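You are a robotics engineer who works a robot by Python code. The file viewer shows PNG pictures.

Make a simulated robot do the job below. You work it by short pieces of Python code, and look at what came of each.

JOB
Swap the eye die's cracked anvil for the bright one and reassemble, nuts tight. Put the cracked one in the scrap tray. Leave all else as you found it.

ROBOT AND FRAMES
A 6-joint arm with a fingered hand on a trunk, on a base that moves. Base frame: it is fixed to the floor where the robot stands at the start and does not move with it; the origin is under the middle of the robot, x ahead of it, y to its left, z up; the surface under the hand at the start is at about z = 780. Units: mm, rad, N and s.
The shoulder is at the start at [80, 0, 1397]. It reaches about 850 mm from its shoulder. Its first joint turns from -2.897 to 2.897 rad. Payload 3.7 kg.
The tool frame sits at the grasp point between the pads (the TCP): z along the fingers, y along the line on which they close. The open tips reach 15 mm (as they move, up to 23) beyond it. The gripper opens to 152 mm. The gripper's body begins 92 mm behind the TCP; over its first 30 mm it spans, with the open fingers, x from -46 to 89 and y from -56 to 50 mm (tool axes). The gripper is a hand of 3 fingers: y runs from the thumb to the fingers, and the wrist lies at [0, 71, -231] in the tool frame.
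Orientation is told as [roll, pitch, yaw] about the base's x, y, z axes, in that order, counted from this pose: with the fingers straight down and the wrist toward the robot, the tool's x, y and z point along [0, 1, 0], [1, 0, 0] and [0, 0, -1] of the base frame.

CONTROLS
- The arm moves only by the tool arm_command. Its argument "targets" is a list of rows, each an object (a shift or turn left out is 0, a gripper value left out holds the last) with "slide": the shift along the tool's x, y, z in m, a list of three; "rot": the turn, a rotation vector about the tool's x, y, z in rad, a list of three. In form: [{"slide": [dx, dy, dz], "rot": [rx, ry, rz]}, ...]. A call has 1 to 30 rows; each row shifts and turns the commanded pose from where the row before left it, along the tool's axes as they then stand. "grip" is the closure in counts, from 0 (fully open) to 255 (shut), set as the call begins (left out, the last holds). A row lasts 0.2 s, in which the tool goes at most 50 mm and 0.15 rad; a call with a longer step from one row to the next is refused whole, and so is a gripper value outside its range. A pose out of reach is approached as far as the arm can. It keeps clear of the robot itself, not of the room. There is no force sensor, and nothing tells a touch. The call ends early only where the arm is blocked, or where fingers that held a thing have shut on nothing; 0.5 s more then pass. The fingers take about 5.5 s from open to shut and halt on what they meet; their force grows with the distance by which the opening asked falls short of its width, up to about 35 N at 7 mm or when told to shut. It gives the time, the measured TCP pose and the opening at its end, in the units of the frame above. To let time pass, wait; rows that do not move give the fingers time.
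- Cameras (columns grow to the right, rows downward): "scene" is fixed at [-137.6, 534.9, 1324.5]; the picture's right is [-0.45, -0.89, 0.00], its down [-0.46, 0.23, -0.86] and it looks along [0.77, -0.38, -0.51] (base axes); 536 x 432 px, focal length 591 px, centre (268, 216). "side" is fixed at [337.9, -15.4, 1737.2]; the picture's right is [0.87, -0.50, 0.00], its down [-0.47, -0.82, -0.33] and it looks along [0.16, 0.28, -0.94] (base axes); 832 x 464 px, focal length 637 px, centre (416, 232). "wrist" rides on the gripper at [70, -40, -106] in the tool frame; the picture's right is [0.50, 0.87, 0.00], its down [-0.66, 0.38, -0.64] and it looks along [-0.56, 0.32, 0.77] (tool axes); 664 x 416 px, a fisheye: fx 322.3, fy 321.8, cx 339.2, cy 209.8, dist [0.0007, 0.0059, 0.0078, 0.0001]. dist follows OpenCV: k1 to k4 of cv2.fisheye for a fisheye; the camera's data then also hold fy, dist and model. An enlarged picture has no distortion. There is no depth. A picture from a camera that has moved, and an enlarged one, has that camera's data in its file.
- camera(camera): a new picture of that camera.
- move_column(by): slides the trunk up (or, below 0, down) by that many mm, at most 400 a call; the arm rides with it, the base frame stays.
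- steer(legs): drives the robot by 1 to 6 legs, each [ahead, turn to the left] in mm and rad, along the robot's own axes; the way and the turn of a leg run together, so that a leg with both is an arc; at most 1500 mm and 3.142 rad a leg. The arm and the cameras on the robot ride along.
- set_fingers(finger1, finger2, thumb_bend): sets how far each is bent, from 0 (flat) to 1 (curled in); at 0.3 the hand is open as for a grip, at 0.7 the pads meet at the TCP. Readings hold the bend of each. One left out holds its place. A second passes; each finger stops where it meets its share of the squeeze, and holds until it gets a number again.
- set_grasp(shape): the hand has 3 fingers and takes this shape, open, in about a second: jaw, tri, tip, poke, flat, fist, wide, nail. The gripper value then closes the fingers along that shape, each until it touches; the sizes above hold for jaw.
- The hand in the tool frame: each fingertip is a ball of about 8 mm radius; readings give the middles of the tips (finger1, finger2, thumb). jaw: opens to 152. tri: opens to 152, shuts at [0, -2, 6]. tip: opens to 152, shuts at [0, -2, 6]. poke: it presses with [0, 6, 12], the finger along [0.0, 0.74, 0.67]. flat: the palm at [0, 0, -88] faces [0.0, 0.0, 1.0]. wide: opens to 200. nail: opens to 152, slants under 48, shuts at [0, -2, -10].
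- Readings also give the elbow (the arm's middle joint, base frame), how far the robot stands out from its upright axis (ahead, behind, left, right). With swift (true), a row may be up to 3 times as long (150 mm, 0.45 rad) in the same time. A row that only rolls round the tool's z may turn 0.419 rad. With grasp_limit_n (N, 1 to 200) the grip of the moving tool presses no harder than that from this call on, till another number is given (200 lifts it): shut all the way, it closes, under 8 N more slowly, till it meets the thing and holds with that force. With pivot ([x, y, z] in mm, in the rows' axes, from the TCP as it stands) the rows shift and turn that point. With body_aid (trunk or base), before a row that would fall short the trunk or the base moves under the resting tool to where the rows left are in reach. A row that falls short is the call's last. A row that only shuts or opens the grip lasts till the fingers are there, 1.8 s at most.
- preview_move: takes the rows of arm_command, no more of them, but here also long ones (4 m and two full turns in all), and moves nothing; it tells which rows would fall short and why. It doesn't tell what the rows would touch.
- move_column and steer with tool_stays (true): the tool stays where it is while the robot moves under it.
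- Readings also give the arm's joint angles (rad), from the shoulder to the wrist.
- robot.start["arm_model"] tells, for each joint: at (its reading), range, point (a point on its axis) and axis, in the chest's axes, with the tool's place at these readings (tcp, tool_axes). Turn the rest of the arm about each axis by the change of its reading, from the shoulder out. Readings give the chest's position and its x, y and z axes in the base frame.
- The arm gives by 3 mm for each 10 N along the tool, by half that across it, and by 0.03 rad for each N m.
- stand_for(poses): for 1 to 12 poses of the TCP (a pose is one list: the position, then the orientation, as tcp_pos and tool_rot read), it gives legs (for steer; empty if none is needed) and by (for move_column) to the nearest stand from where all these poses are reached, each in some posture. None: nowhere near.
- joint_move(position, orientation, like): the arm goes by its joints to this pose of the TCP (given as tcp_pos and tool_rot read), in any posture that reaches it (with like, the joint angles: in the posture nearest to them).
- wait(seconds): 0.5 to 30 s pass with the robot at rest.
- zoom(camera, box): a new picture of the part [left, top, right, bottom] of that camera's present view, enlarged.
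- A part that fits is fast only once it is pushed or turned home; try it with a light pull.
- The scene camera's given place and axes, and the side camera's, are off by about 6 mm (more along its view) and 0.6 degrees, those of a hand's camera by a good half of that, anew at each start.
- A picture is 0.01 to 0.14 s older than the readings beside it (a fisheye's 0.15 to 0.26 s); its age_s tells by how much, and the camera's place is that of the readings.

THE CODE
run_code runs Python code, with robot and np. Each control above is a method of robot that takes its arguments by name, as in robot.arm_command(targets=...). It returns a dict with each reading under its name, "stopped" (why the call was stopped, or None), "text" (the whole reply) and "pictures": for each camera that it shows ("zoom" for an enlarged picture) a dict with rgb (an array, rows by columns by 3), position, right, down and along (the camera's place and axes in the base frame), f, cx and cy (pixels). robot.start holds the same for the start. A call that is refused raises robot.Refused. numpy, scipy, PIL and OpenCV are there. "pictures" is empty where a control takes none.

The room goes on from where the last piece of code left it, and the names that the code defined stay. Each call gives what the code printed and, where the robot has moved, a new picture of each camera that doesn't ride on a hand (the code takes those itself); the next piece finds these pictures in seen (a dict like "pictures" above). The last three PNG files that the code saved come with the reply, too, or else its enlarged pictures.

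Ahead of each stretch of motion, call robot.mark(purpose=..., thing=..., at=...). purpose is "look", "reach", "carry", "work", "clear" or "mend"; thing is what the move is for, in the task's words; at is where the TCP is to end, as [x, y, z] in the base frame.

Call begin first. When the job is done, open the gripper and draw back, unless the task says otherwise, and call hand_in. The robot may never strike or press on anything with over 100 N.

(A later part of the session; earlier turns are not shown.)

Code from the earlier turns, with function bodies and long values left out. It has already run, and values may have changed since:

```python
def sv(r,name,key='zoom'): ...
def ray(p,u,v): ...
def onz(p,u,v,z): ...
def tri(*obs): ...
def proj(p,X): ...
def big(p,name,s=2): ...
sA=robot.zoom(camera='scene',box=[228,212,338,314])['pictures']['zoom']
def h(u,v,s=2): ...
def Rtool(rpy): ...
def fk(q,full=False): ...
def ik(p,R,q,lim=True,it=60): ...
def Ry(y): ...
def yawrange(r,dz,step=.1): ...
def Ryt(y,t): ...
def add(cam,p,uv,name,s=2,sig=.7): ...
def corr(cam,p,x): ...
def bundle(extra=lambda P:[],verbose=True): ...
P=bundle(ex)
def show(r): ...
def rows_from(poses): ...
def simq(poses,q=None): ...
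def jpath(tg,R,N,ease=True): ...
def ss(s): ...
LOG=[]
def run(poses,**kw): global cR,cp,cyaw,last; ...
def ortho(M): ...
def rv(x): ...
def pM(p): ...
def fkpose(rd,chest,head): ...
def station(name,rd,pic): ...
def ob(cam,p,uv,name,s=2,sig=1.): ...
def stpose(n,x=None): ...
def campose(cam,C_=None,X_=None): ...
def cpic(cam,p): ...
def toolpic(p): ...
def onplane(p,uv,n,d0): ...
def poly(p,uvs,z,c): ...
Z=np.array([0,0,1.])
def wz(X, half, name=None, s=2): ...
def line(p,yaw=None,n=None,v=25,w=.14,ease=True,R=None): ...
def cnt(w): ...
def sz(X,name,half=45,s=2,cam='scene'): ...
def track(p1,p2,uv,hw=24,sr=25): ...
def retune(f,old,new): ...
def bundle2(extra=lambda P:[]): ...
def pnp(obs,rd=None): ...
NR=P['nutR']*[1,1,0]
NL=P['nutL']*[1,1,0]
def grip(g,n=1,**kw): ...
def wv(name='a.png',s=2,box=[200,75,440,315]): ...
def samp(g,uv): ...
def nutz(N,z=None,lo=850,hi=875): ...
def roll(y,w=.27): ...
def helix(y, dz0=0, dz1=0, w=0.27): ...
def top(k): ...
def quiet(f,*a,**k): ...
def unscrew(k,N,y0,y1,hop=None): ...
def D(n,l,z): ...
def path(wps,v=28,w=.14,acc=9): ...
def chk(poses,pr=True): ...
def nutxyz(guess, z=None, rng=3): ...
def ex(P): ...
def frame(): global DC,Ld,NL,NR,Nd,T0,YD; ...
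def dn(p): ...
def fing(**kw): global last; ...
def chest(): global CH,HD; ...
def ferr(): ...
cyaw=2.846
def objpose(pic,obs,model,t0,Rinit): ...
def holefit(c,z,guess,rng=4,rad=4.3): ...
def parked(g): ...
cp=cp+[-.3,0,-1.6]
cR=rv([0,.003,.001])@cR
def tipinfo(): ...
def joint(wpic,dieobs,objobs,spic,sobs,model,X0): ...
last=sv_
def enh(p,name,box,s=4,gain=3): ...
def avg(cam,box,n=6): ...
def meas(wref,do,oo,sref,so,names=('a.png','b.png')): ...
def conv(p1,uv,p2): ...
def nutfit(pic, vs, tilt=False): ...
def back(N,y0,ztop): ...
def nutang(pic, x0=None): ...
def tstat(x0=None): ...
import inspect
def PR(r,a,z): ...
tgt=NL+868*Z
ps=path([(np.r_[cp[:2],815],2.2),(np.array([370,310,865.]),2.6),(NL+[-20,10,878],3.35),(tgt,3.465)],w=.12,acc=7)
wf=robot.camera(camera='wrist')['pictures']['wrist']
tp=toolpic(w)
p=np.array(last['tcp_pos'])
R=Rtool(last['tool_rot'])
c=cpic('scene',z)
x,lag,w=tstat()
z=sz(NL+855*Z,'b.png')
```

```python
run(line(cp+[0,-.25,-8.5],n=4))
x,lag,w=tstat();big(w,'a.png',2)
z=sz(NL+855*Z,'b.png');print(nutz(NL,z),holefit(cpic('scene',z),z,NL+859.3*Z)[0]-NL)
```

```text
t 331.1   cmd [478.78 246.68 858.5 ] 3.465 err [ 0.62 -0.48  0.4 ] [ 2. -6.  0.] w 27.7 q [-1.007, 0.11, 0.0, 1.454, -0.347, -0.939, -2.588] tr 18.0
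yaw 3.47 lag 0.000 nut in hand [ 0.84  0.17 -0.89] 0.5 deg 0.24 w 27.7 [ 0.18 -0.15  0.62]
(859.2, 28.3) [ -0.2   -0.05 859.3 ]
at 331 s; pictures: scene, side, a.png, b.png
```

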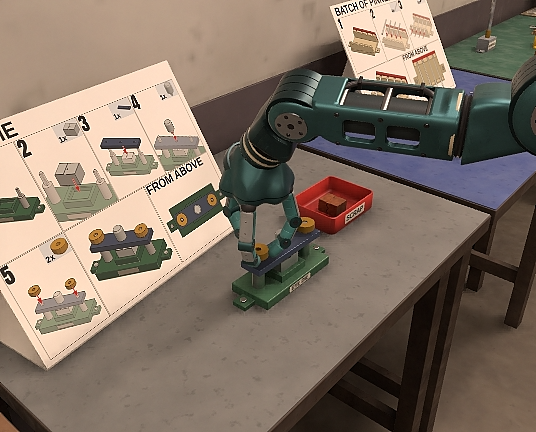

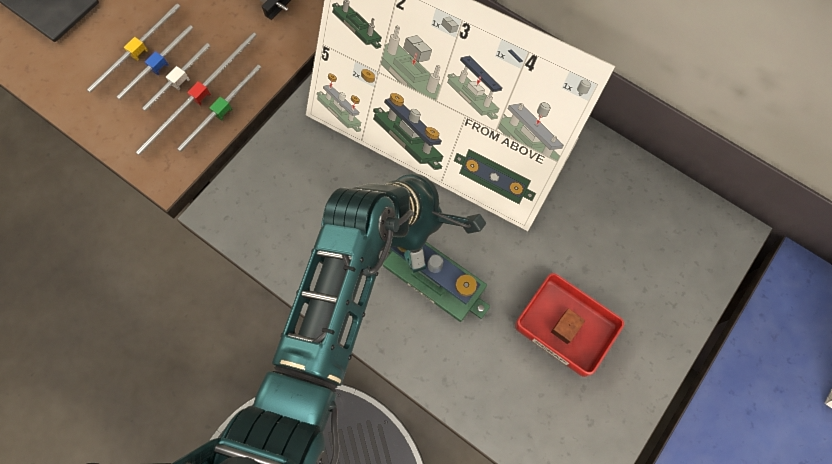

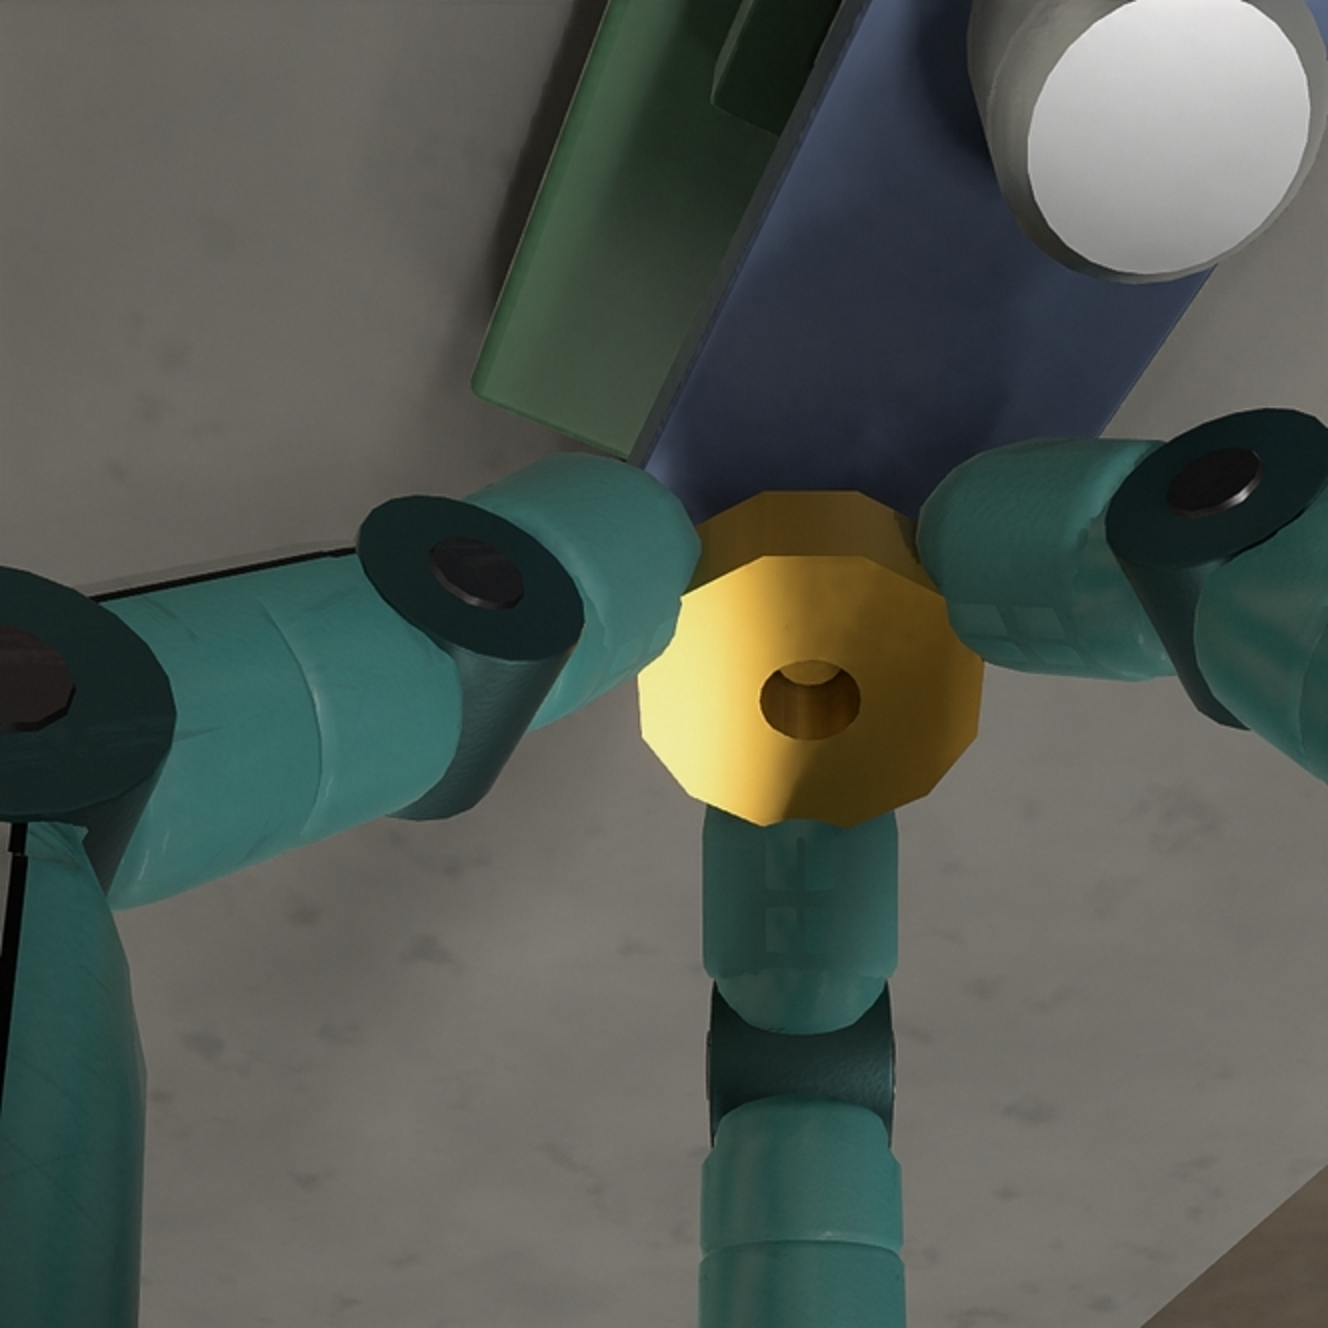

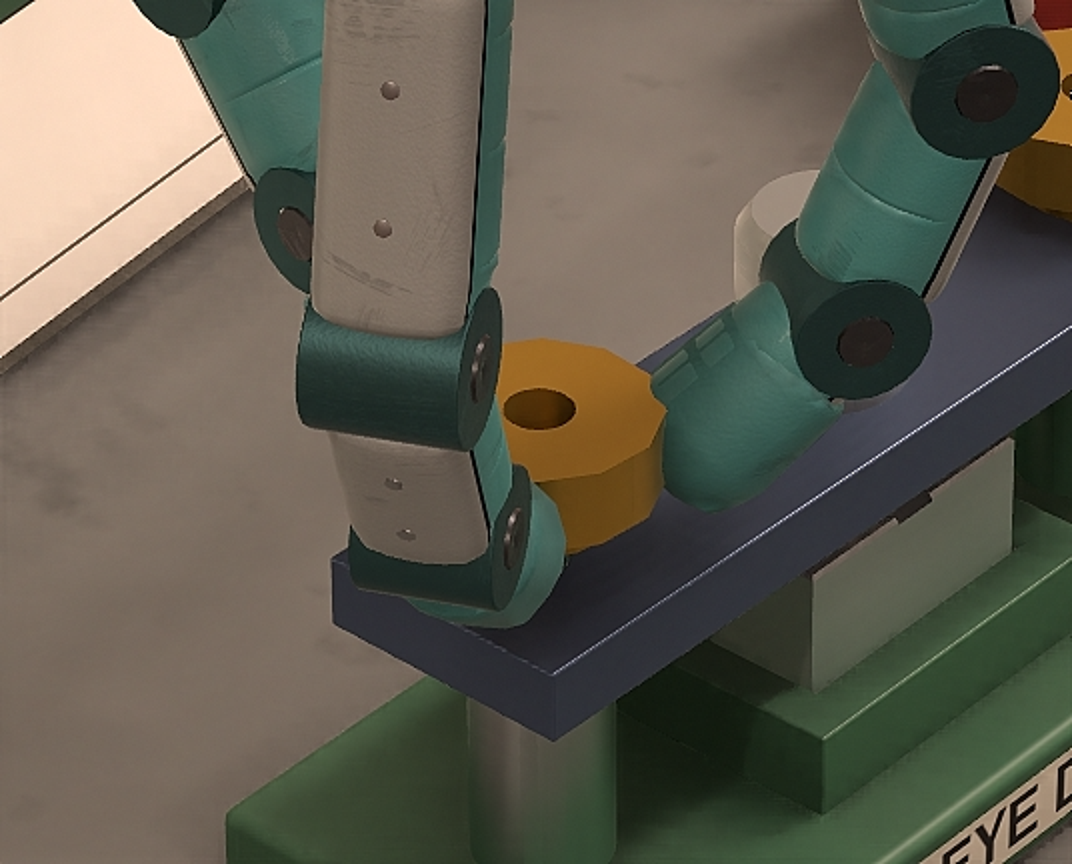

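```python
run(line(np.r_[cp[0],cp[1]-.2,854.4],n=3))
z=sz(NL+855*Z,None);print(nutz(NL,z),ferr())
for p_,R_,r_ in LOG[-52:-14]:
    print(r_['clock'],p_-NR,round(r_['tool_rot'][2],2),r_['grip_width'],np.array(r_['tcp_pos'])-p_)
chk(helix(.323,-.3,-.3))
```

```text
t 332.2   cmd [478.78 246.48 854.4 ] 3.465 err [ 0.12 -0.28  2.2 ] [ 2. -6.  0.] w 27.7 q [-1.007, 0.112, 0.0, 1.442, -0.349, -0.929, -2.585] tr 18.0
(856.95, 28.9) [0.42 0.33 2.28]
234.0 [-30.33  46.39 865.28] -2.74 38.5 [0.46 0.15 1.02]
235.2 [-29.75  46.44 857.27] -2.74 38.5 [0.78 0.2  1.03]
236.6 [-30.    46.66 838.77] -2.74 38.4 [0.24 1.48 1.93]
238.1 [-30.    46.66 838.77] -2.74 64.7 [-0.56  1.18  0.33]
239.2 [-35.61  47.08 872.11] -2.8 64.5 [-0.16 -0.34  1.89]
241.9 [-149.22   95.14  795.1 ] 2.42 42.3 [-0.25  1.    1.2 ]
242.9 [-149.84   94.81  793.38] 2.42 35.9 [-0.12  1.43  3.12]
244.0 [-149.84   94.81  793.38] 2.42 26.7 [1.18 0.03 1.42]
244.9 [-149.84   94.81  807.38] 2.42 26.6 [0.28 0.13 0.42]
247.7 [ -0.24   0.55 868.  ] 1.6 26.6 [0.17 2.69 0.9 ]
248.9 [ -0.54  -0.1  859.5 ] 1.42 26.6 [1.67 0.14 0.9 ]
250.5 [ -0.54  -0.1  854.  ] 0.53 26.6 [0.17 1.24 2.9 ]
253.7 [ -0.54  -0.1  853.4 ] -2.61 26.2 [0.87 0.54 3.4 ]
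254.9 [ -0.54  -0.1  853.4 ] -2.61 39.6 [0.97 1.54 0.8 ]
258.2 [ -0.54  -0.1  856.3 ] 0.53 38.5 [1.17 0.04 1.  ]
259.3 [ -0.54  -0.1  856.3 ] 0.53 26.9 [0.37 0.64 0.4 ]
262.5 [ -0.54  -0.1  855.3 ] -2.61 27.1 [-0.13  1.74  0.1 ]
263.7 [ -0.54  -0.1  855.3 ] -2.61 40.3 [0.07 1.74 0.1 ]
266.8 [ -0.54  -0.1  855.73] 0.53 41.1 [-0.33  0.44  0.77]
268.7 [ -0.54  -0.1  855.73] 0.53 29.6 [ 1.07 -0.66  0.27]
271.9 [ -0.54  -0.1  854.73] -2.62 29.6 [-0.13  0.54  0.07]
273.9 [ -0.54  -0.1  854.73] -2.61 38.8 [ 0.87  0.54 -0.43]
277.0 [ -0.54  -0.1  855.1 ] 0.53 39.6 [ 0.17 -0.46  1.2 ]
278.3 [ -0.54  -0.1  855.1 ] 0.53 27.1 [ 0.07 -0.06  0.9 ]
281.6 [ -0.54  -0.1  854.1 ] -2.61 28.0 [-0.43  1.24  0.3 ]
283.1 [ -0.54  -0.1  854.1 ] -2.61 38.8 [ 1.37 -1.56  1.4 ]
286.3 [ -0.54  -0.1  854.48] 0.53 38.7 [ 0.97 -1.76  1.42]
288.2 [ -0.54  -0.1  854.48] 0.53 27.6 [ 1.37 -1.76  0.62]
291.3 [ -0.54  -0.1  853.48] -2.61 27.5 [0.67 0.44 0.62]
293.4 [ -0.54  -0.1  853.48] -2.61 38.5 [1.17 0.04 1.52]
296.5 [ -0.54  -0.1  853.85] 0.53 40.5 [0.67 0.14 1.25]
298.5 [ -0.54  -0.1  853.85] 0.53 26.6 [0.77 0.14 0.65]
301.2 [ -0.54  -0.1  853.15] -1.9 26.0 [0.87 1.34 0.65]
302.2 [ -0.54  -0.1  853.15] -2.08 26.0 [0.97 1.44 0.75]
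303.1 [ -0.54  -0.1  853.15] -2.26 26.1 [0.97 1.34 0.75]
303.9 [ -0.54  -0.1  853.15] -2.44 25.8 [0.97 1.34 0.85]
304.8 [ -0.54  -0.1  853.15] -2.62 26.2 [1.17 1.24 0.75]
306.5 [ -0.54  -0.1  853.15] -2.62 40.5 [0.57 0.94 0.85]
[  0.72  54.91 854.1   -2.91] [ 1.41 -0.96 -2.46  0.  ]
[  0.72  54.91 854.1   -3.1 ] [ 1.38 -1.05 -2.23  0.  ]
[  0.72  54.91 854.1    2.93] [ 1.32 -1.2  -1.95  0.  ]
[  0.72  54.91 854.1    2.67] [ 1.24 -1.35 -1.71  0.  ]
[  0.72  54.91 854.1    2.41] [ 1.14 -1.5  -1.49  0.  ]
[  0.72  54.91 854.1    2.15] [ 1.04 -1.63 -1.27  0.  ]
[  0.72  54.91 854.1    1.89] [ 0.92 -1.73 -1.05  0.  ]
[  0.72  54.91 854.1    1.64] [ 0.8  -1.81 -0.82  0.  ]
[  0.72  54.91 854.1    1.38] [ 0.68 -1.85 -0.59  0.  ]
[  0.72  54.91 854.1    1.12] [ 0.56 -1.86 -0.36  0.  ]
[  0.72  54.91 854.1    0.86] [ 0.47 -1.85 -0.14  0.  ]
[  0.72  54.91 854.1    0.6 ] [ 0.45 -1.85  0.07  0.  ]
[  0.72  54.91 854.1    0.41] [ 0.5  -1.86  0.22  0.  ]
[  0.72  54.91 853.8    0.32] [ 0.52 -1.86  0.3   0.  ]
14 rows ok q4min 0.45 q6min -1.86 |q7| 2.46
at 332 s; pictures: scene, side, 453_zoom.png
```

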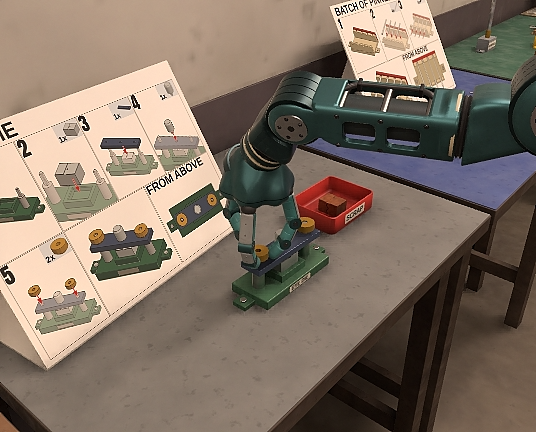

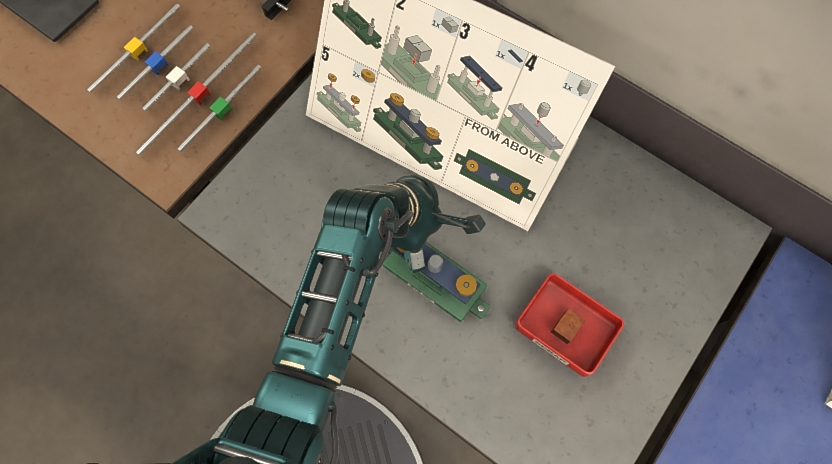

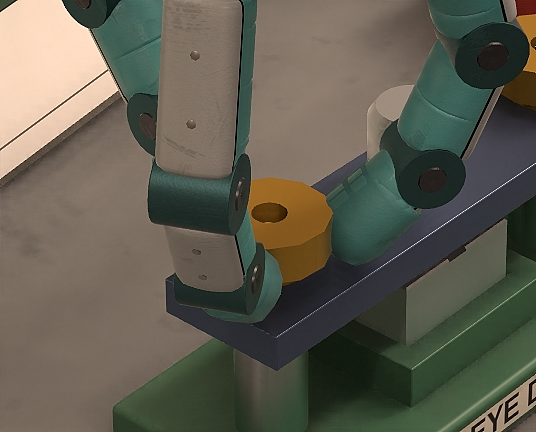

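```python
robot.mark(purpose='work',thing='left nut (screw on)',at=[478.5,245.2,853.])
dxy=np.array([-.2,-.75,0])
run([(p+dxy,R) for p,R in helix(3.465-np.pi,-.5,-.3)])
x,lag,w=tstat();big(w,'a.png',2);print(nutz(NL))
back(NL,3.465,856.2)
x,lag,w=tstat();big(w,'b.png',1)
```

```text
t 335.5   cmd [478.58 245.73 853.6 ] 0.323 err [-0.98  0.17  1.7 ] [-1. -4. -4.] w 28.2 q [-0.876, 0.639, 0.0, 0.583, 0.206, -1.887, 0.307] tr 18.0
yaw 0.32 lag -0.004 nut in hand [ 0.58  0.35 -1.13] 0.1 deg 0.32 w 28.2 [ 0.38 -0.03  1.65]
(856.25, 26.6)
open at start (856.25, 29.4) [-0.06  0.95  1.43]
yaw 3.46 lag 0.000 nut in hand [ 0.36 -0.17 -0.15] -1.2 deg 0.26 w 39.0 [-0.06  0.95  1.43]
at 340 s; pictures: scene, side, a.png, b.png
```

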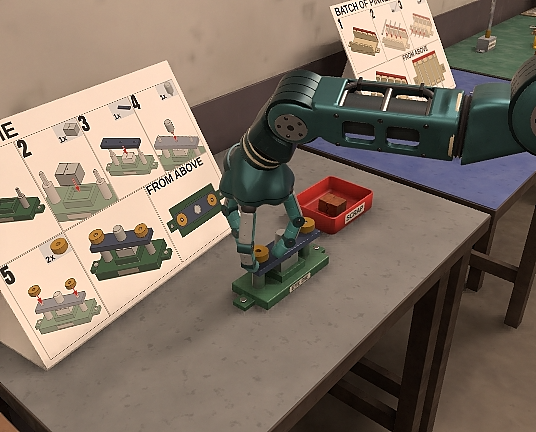

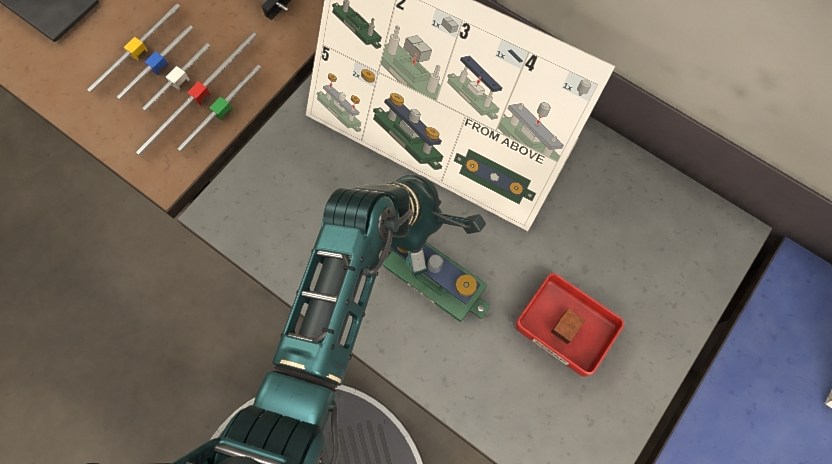

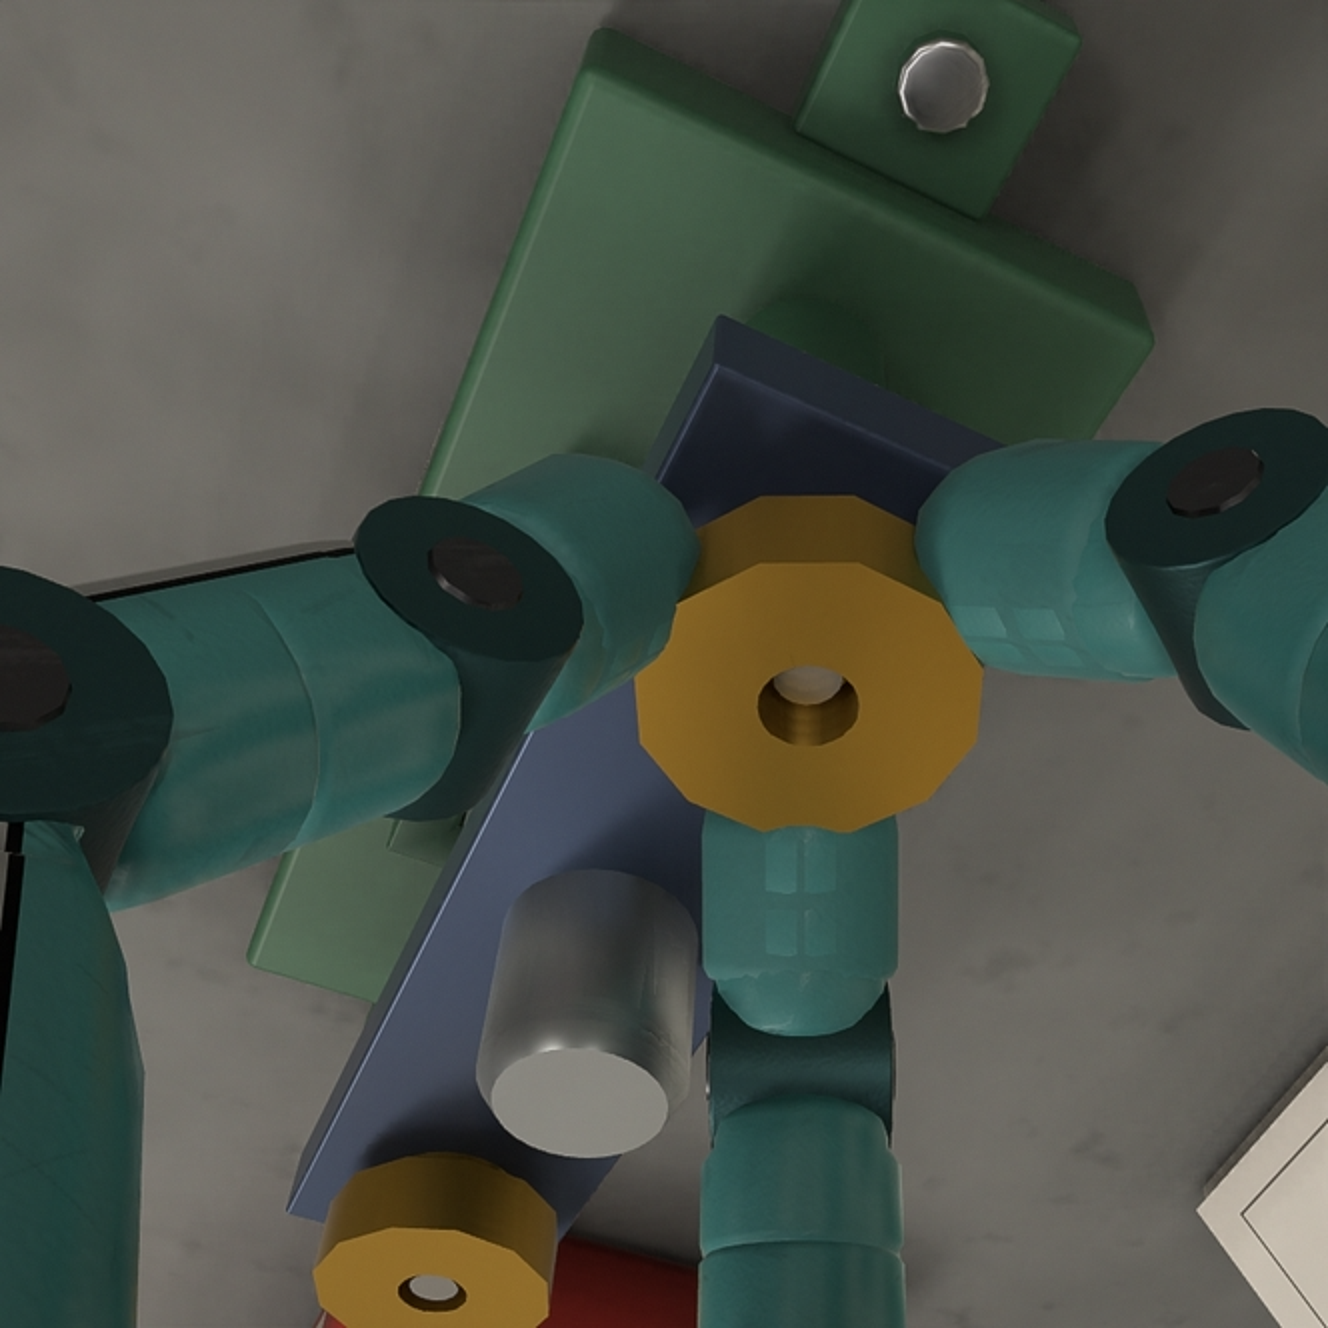

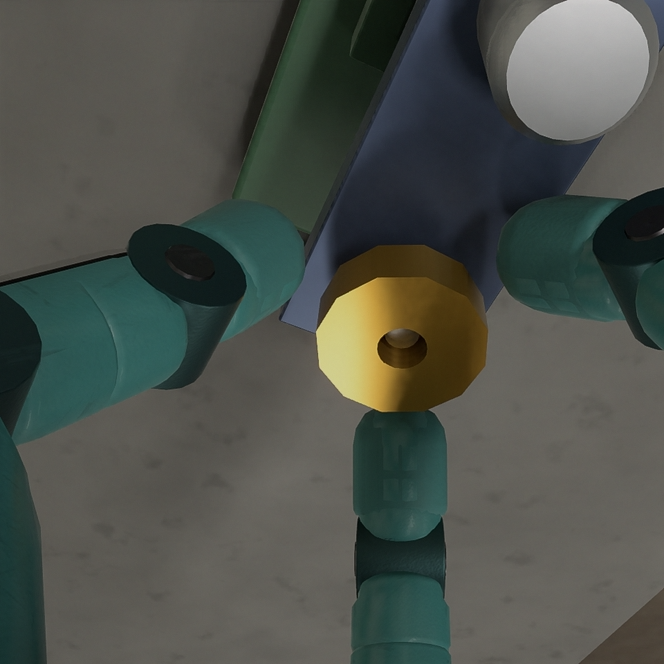

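```python
zt=856.25
for k in range(5):
    quiet(grip,cnt(24) if k<4 else cnt(21))
    quiet(run,helix(3.465-np.pi,-.7,-.3))
    x,lag,w=tstat();m=nutz(NL);print('end',m,last['stopped'])
    zt-=.625
    if last['stopped'] or abs(lag)>.012 or (m[1]>15 and abs(m[0]-zt)>.35): break
    back(NL,3.465,zt)
print(k,zt,cp,cyaw)
x,lag,w=tstat();big(w,'a.png',2)
```

```text
yaw 0.32 lag 0.001 nut in hand [-0.43  0.46  0.32] -1.6 deg 0.3 w 27.2 [-0.58  0.49  1.62]
end (855.6, 27.8) None
open at start (855.6, 29.3) [1.07 0.18 1.64]
yaw 0.32 lag 0.003 nut in hand [ 0.09  0.05 -0.56] -2.3 deg 0.29 w 29.6 [-0.18  0.32  0.47]
end (855.0, 29.8) None
open at start (854.95, 31.9) [ 0.7  -0.32  0.91]
yaw 0.32 lag 0.005 nut in hand [-0.16  0.16  0.14] -1.7 deg 0.33 w 26.5 [-1.27 -0.38  0.5 ]
end (854.45, 30.8) None
open at start (854.4, 33.1) [ 1.04 -0.21  1.11]
yaw 0.32 lag -0.000 nut in hand [-0.38  0.84  0.15] -2.5 deg 0.29 w 27.9 [-0.72  0.37  1.11]
end (853.75, 33.2) None
open at start (853.7, 33.5) [0.47 0.44 0.87]
yaw 0.32 lag 0.003 nut in hand [-0.27  0.13 -0.18] -1.4 deg 0.27 w 27.3 [-0.51  0.32  0.81]
end (853.15, 34.8) None
open at start (853.15, 34.8) [0.72 0.43 1.34]
4 853.125 [478.58 245.73 853.33] 3.465
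yaw 3.46 lag 0.000 nut in hand [-0.15  1.52 -0.32] -2.5 deg 0.25 w 39.3 [0.72 0.43 1.34]
at 388 s; pictures: scene, side, a.png
```

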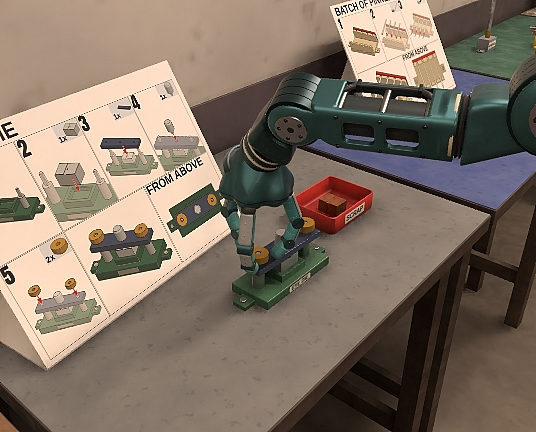

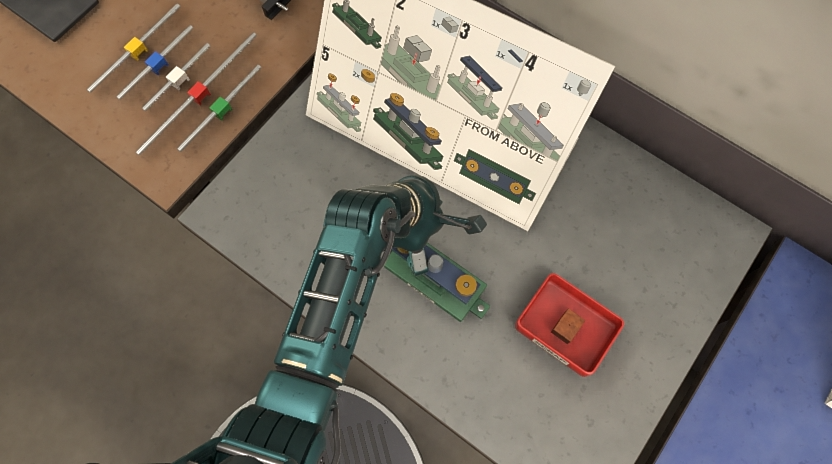

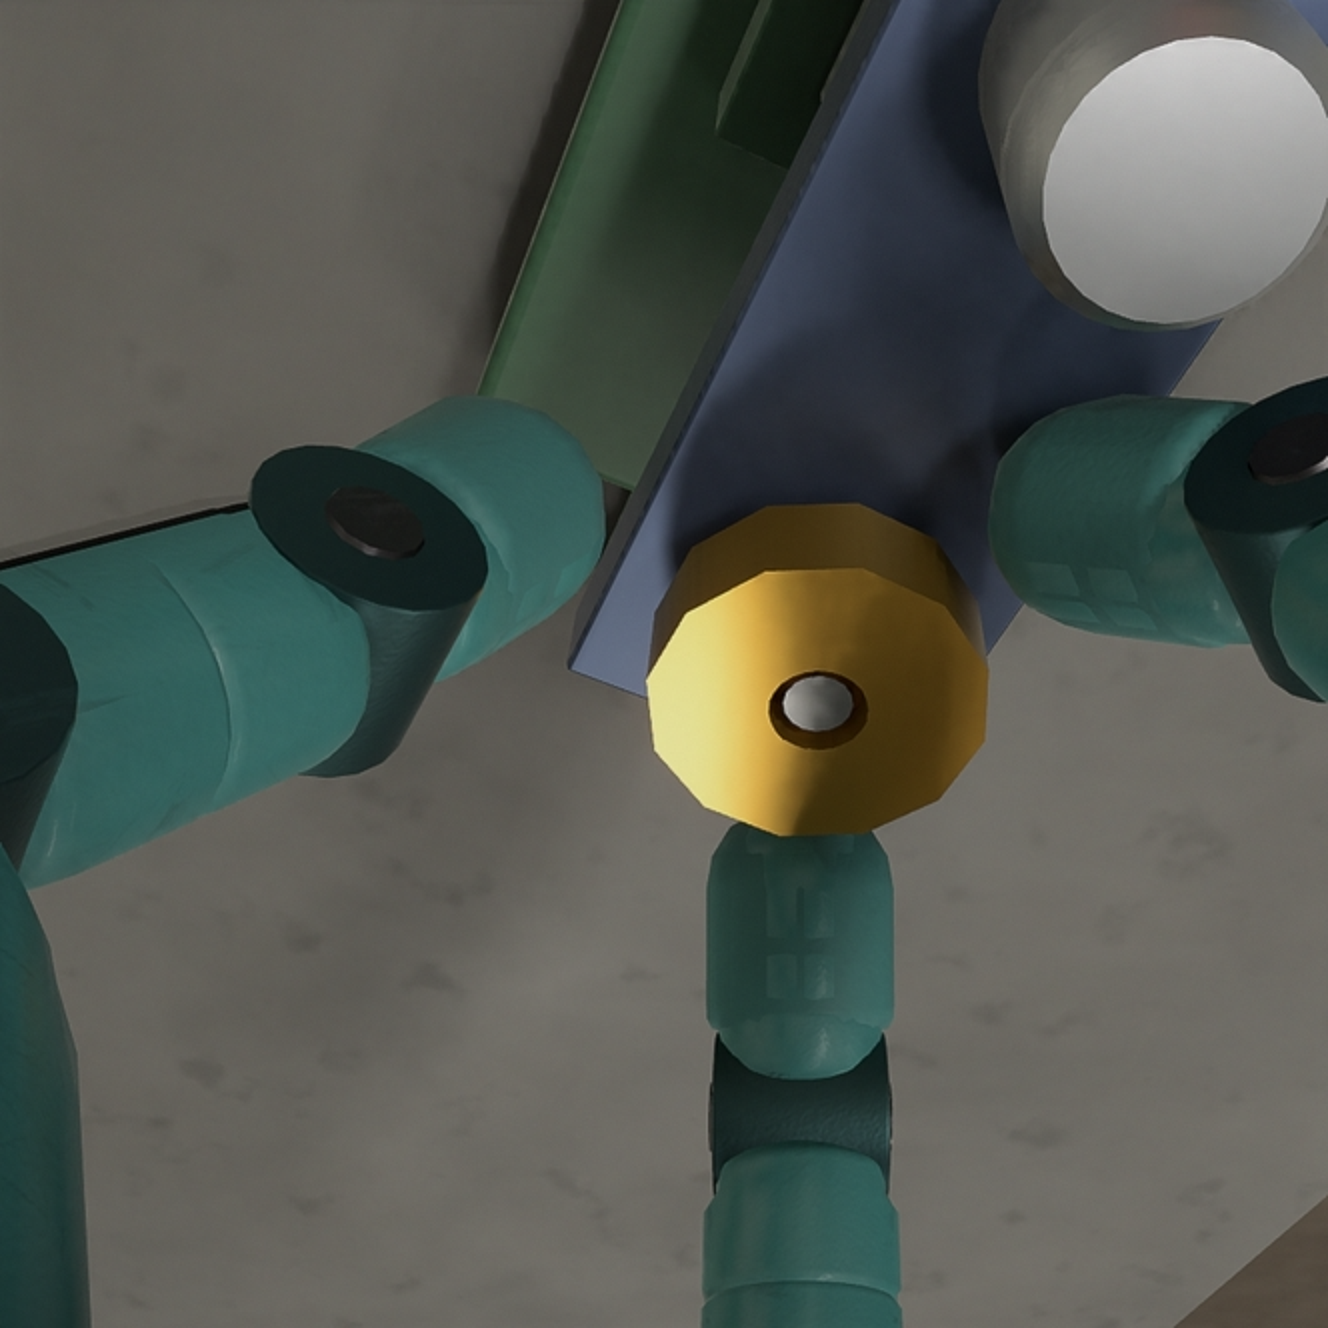

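```python
robot.mark(purpose='work',thing='left nut (tighten)',at=[478.5,245.2,853.])
quiet(grip,255)
x0,lag,w=tstat()
quiet(run,line(cp+[0,-.3,-.2],cyaw-1.5,n=12))
x,lag,w=tstat(x0);print(nutz(NL));big(w,'b.png',1)
quiet(run,line(cp,cyaw-.2,n=3))
x,lag,w=tstat();big(w,'a.png',2);print(nutz(NL))
```

```text
yaw 3.46 lag 0.000 nut in hand [ 0.39  0.79 -0.43] -0.8 deg 0.22 w 24.4 [0.56 0.58 0.81]
yaw 1.96 lag 0.014 nut in hand [ 1.01  2.12 -0.06] -12.7 deg 0.27 w 25.9 [ 1.44 -1.03  0.7 ]
(852.9, 35.0)
yaw 1.77 lag 0.005 nut in hand [-1.    2.64  0.44] 4.9 deg 0.27 w 26.0 [-0.11 -1.12  0.46]
(853.1, 14.2)
at 394 s; pictures: scene, side, b.png, a.png
```

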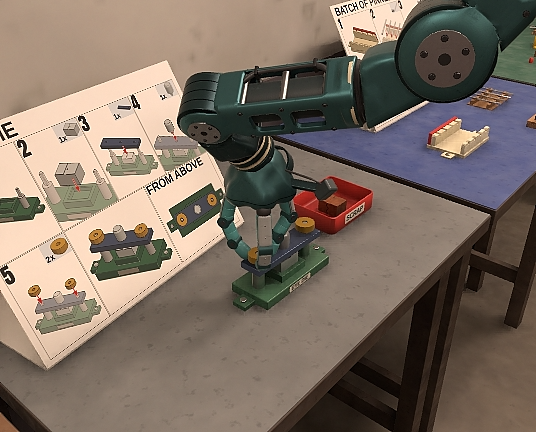

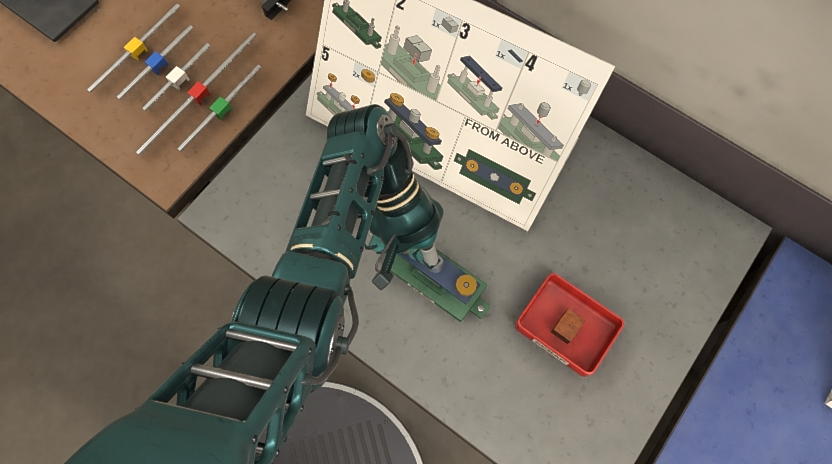

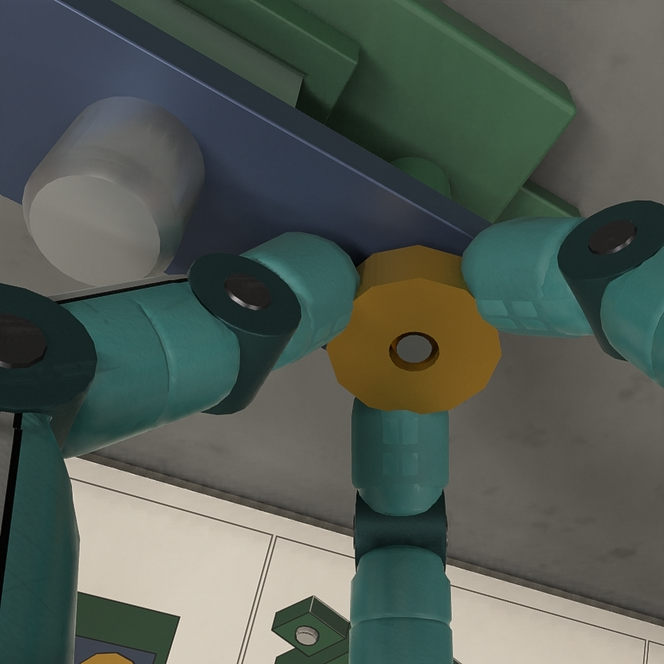

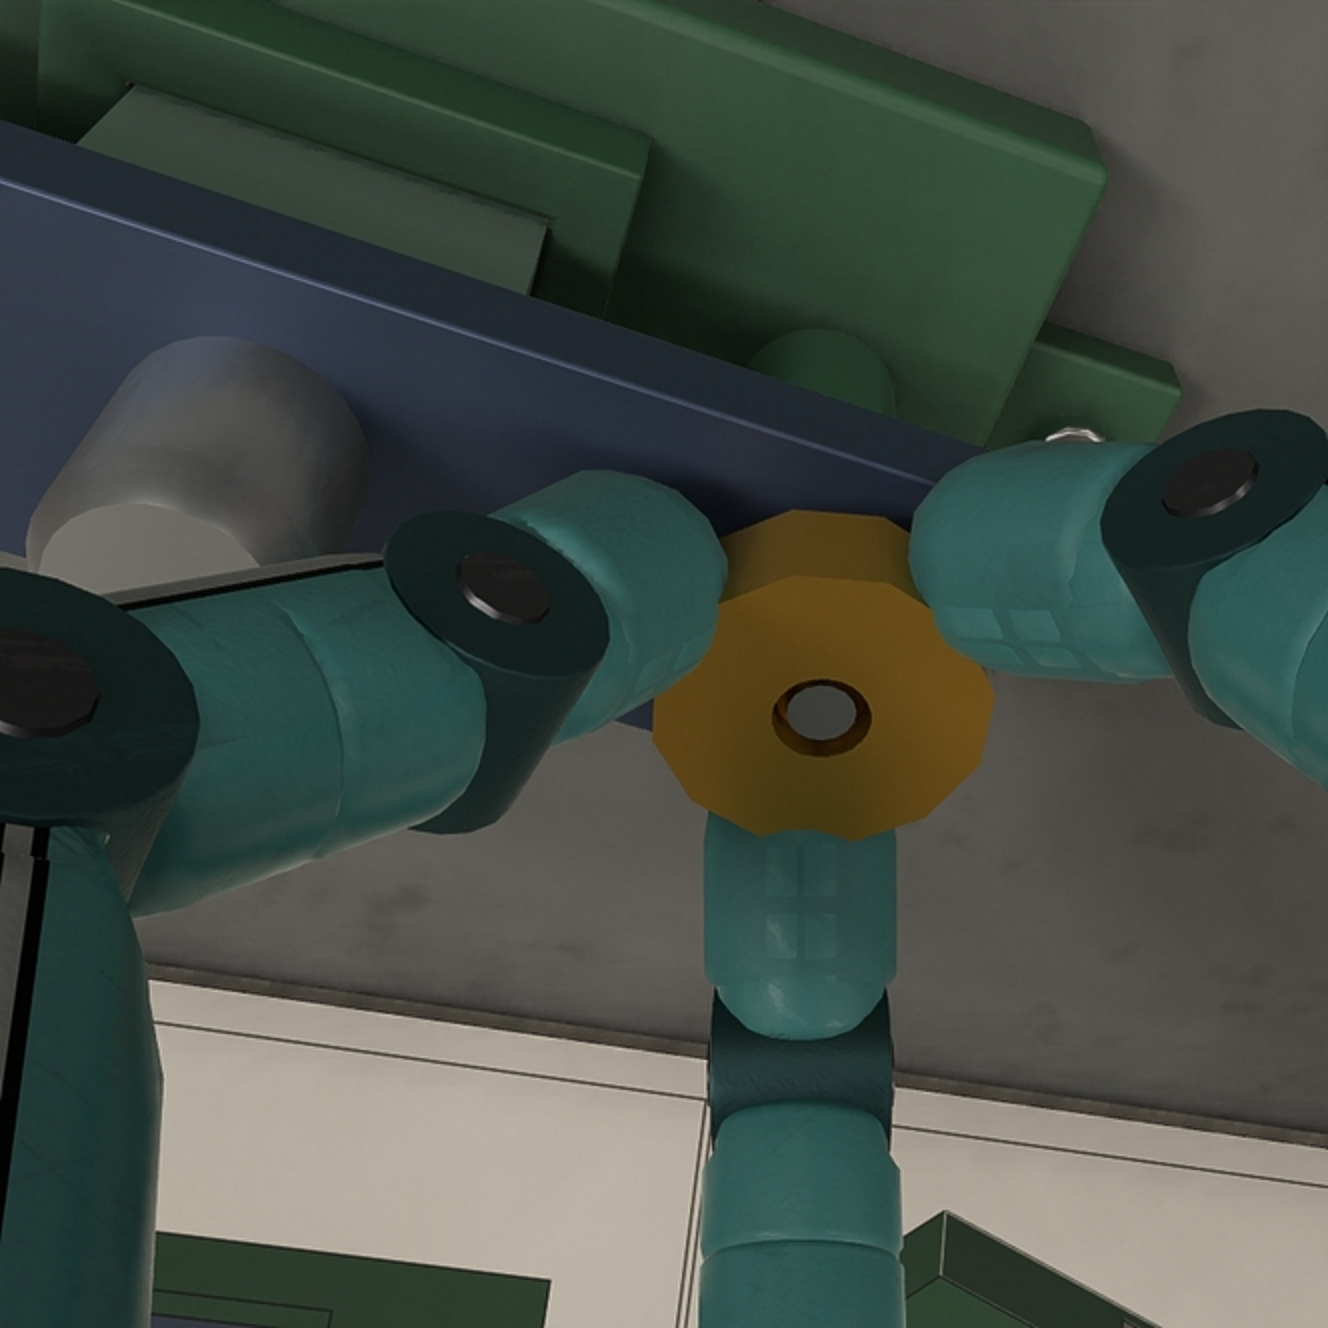

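```python
end=np.array([425,235,990.])
ps=path([(np.r_[cp[:2],876],cyaw+.03),(np.array([465,243,925.]),2.35),(end,2.85)],w=.1,acc=7)
assert chk(ps,False)
robot.mark(purpose='clear',thing='left nut',at=[float(v) for v in end])
grip(cnt(42))
run(ps[:3],grip=cnt(44)) if False else run(ps)
print(nutz(NL),nutz(NR))
sB=robot.zoom(camera='scene',box=[228,212,338,314])['pictures']['zoom']
from PIL import Image
im=np.hstack([sA['rgb'],sB['rgb']]);Image.fromarray(im).resize((im.shape[1]*2,im.shape[0]*2),Image.LANCZOS).save('a.png')
big(robot.camera(camera='wrist')['pictures']['wrist'],'b.png',2)
im=np.hstack([robot.start['pictures']['scene']['rgb'],robot.camera(camera='scene')['pictures']['scene']['rgb']]);Image.fromarray(im).resize((int(im.shape[1]*1.7),int(im.shape[0]*1.7)),Image.LANCZOS).save('c.png')
```

```text
16 rows ok q4min 0.89 q6min -1.87 |q7| 2.13
t 394.7   cmd [478.58 245.43 853.12] 1.765 err [0.32 0.47 1.58] [-3. -3. -4.] w 43.5 q [-1.073, 0.485, 0.0, 0.867, -0.56, -1.78, -0.93] tr 18.0
t 398.2   cmd [425. 235. 990.] 2.85 err [-0.6  0.6  1.4] [-5. -5.  1.] w 42.4 q [-1.199, 0.122, 0.0, 1.946, -0.674, -1.754, -2.135] tr 18.0
(853.05, 34.8) (853.0, 35.0)
at 398 s; pictures: scene, side, b.png, c.png
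```

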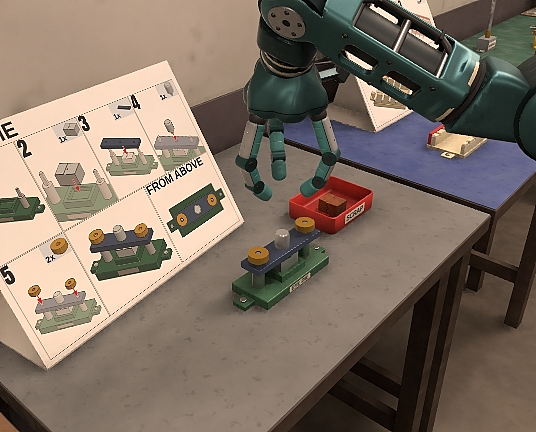

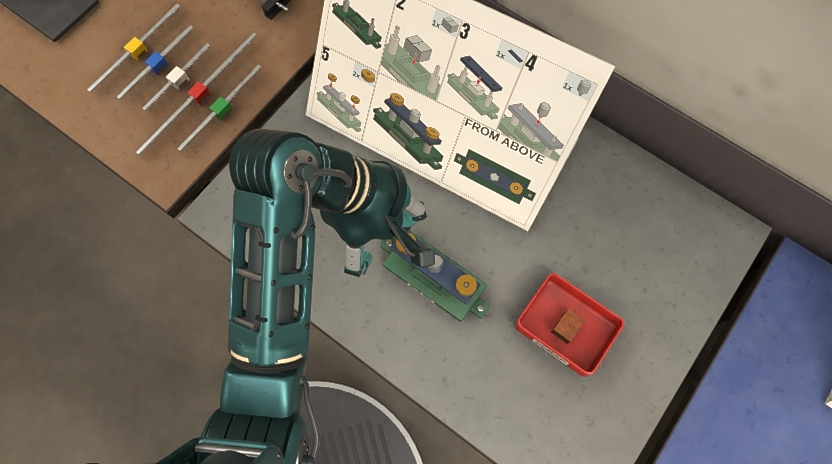

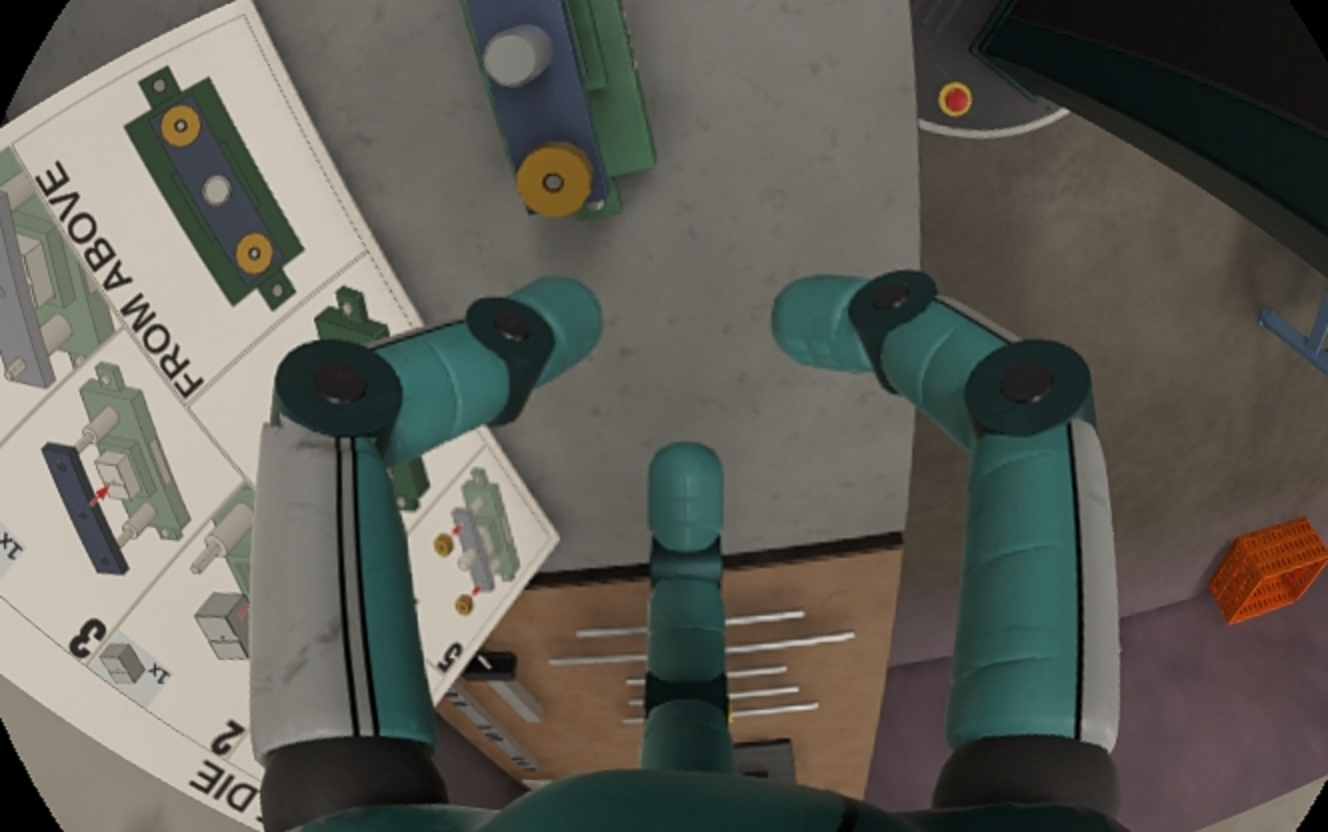

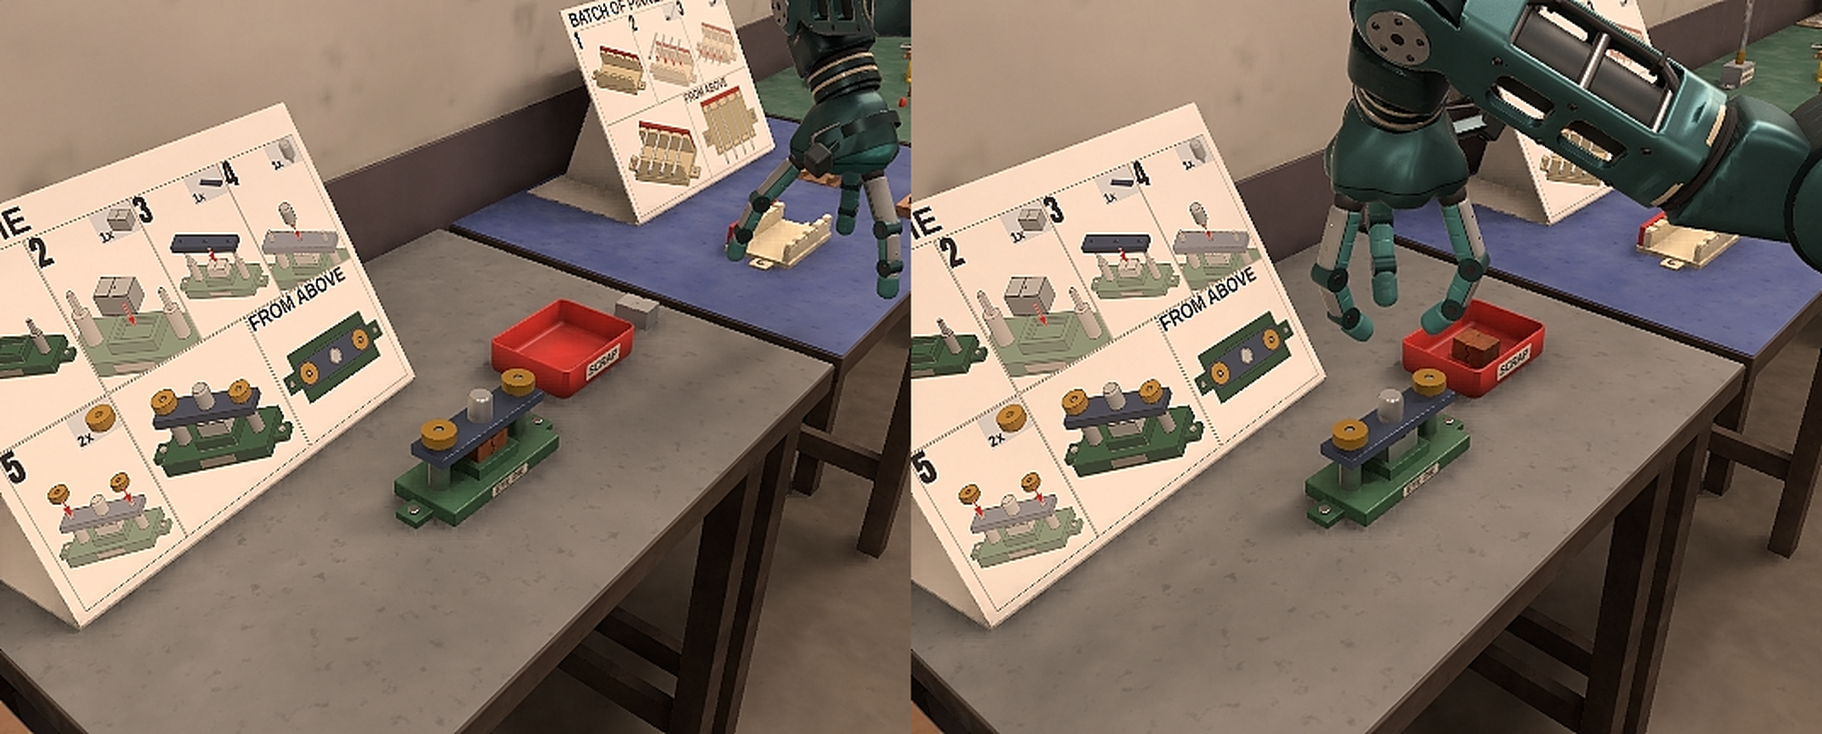

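```python
im=np.hstack([sA['rgb'],sB['rgb']]);Image.fromarray(im).resize((int(im.shape[1]*1.6),int(im.shape[0]*1.6)),Image.LANCZOS).save('cmp.png')
print([nutz(N,s) for s in (sA,sB) for N in (NL,NR)])
print([nutz(NL) for _ in range(3)],[nutz(NR) for _ in range(3)])
wz_=wv('n.png',1,[245,58,309,122])
print(robot.start['grip_width'],last['grip_width'])
```

```text
[(853.05, 35.0), (853.25, 34.9), (853.05, 34.9), (853.15, 34.9)]
[(853.1, 34.8), (853.1, 34.8), (853.05, 34.8)] [(853.05, 35.0), (853.05, 35.0), (853.05, 35.0)]
151.8 42.4
at 398 s; pictures: cmp.png, n.png
```

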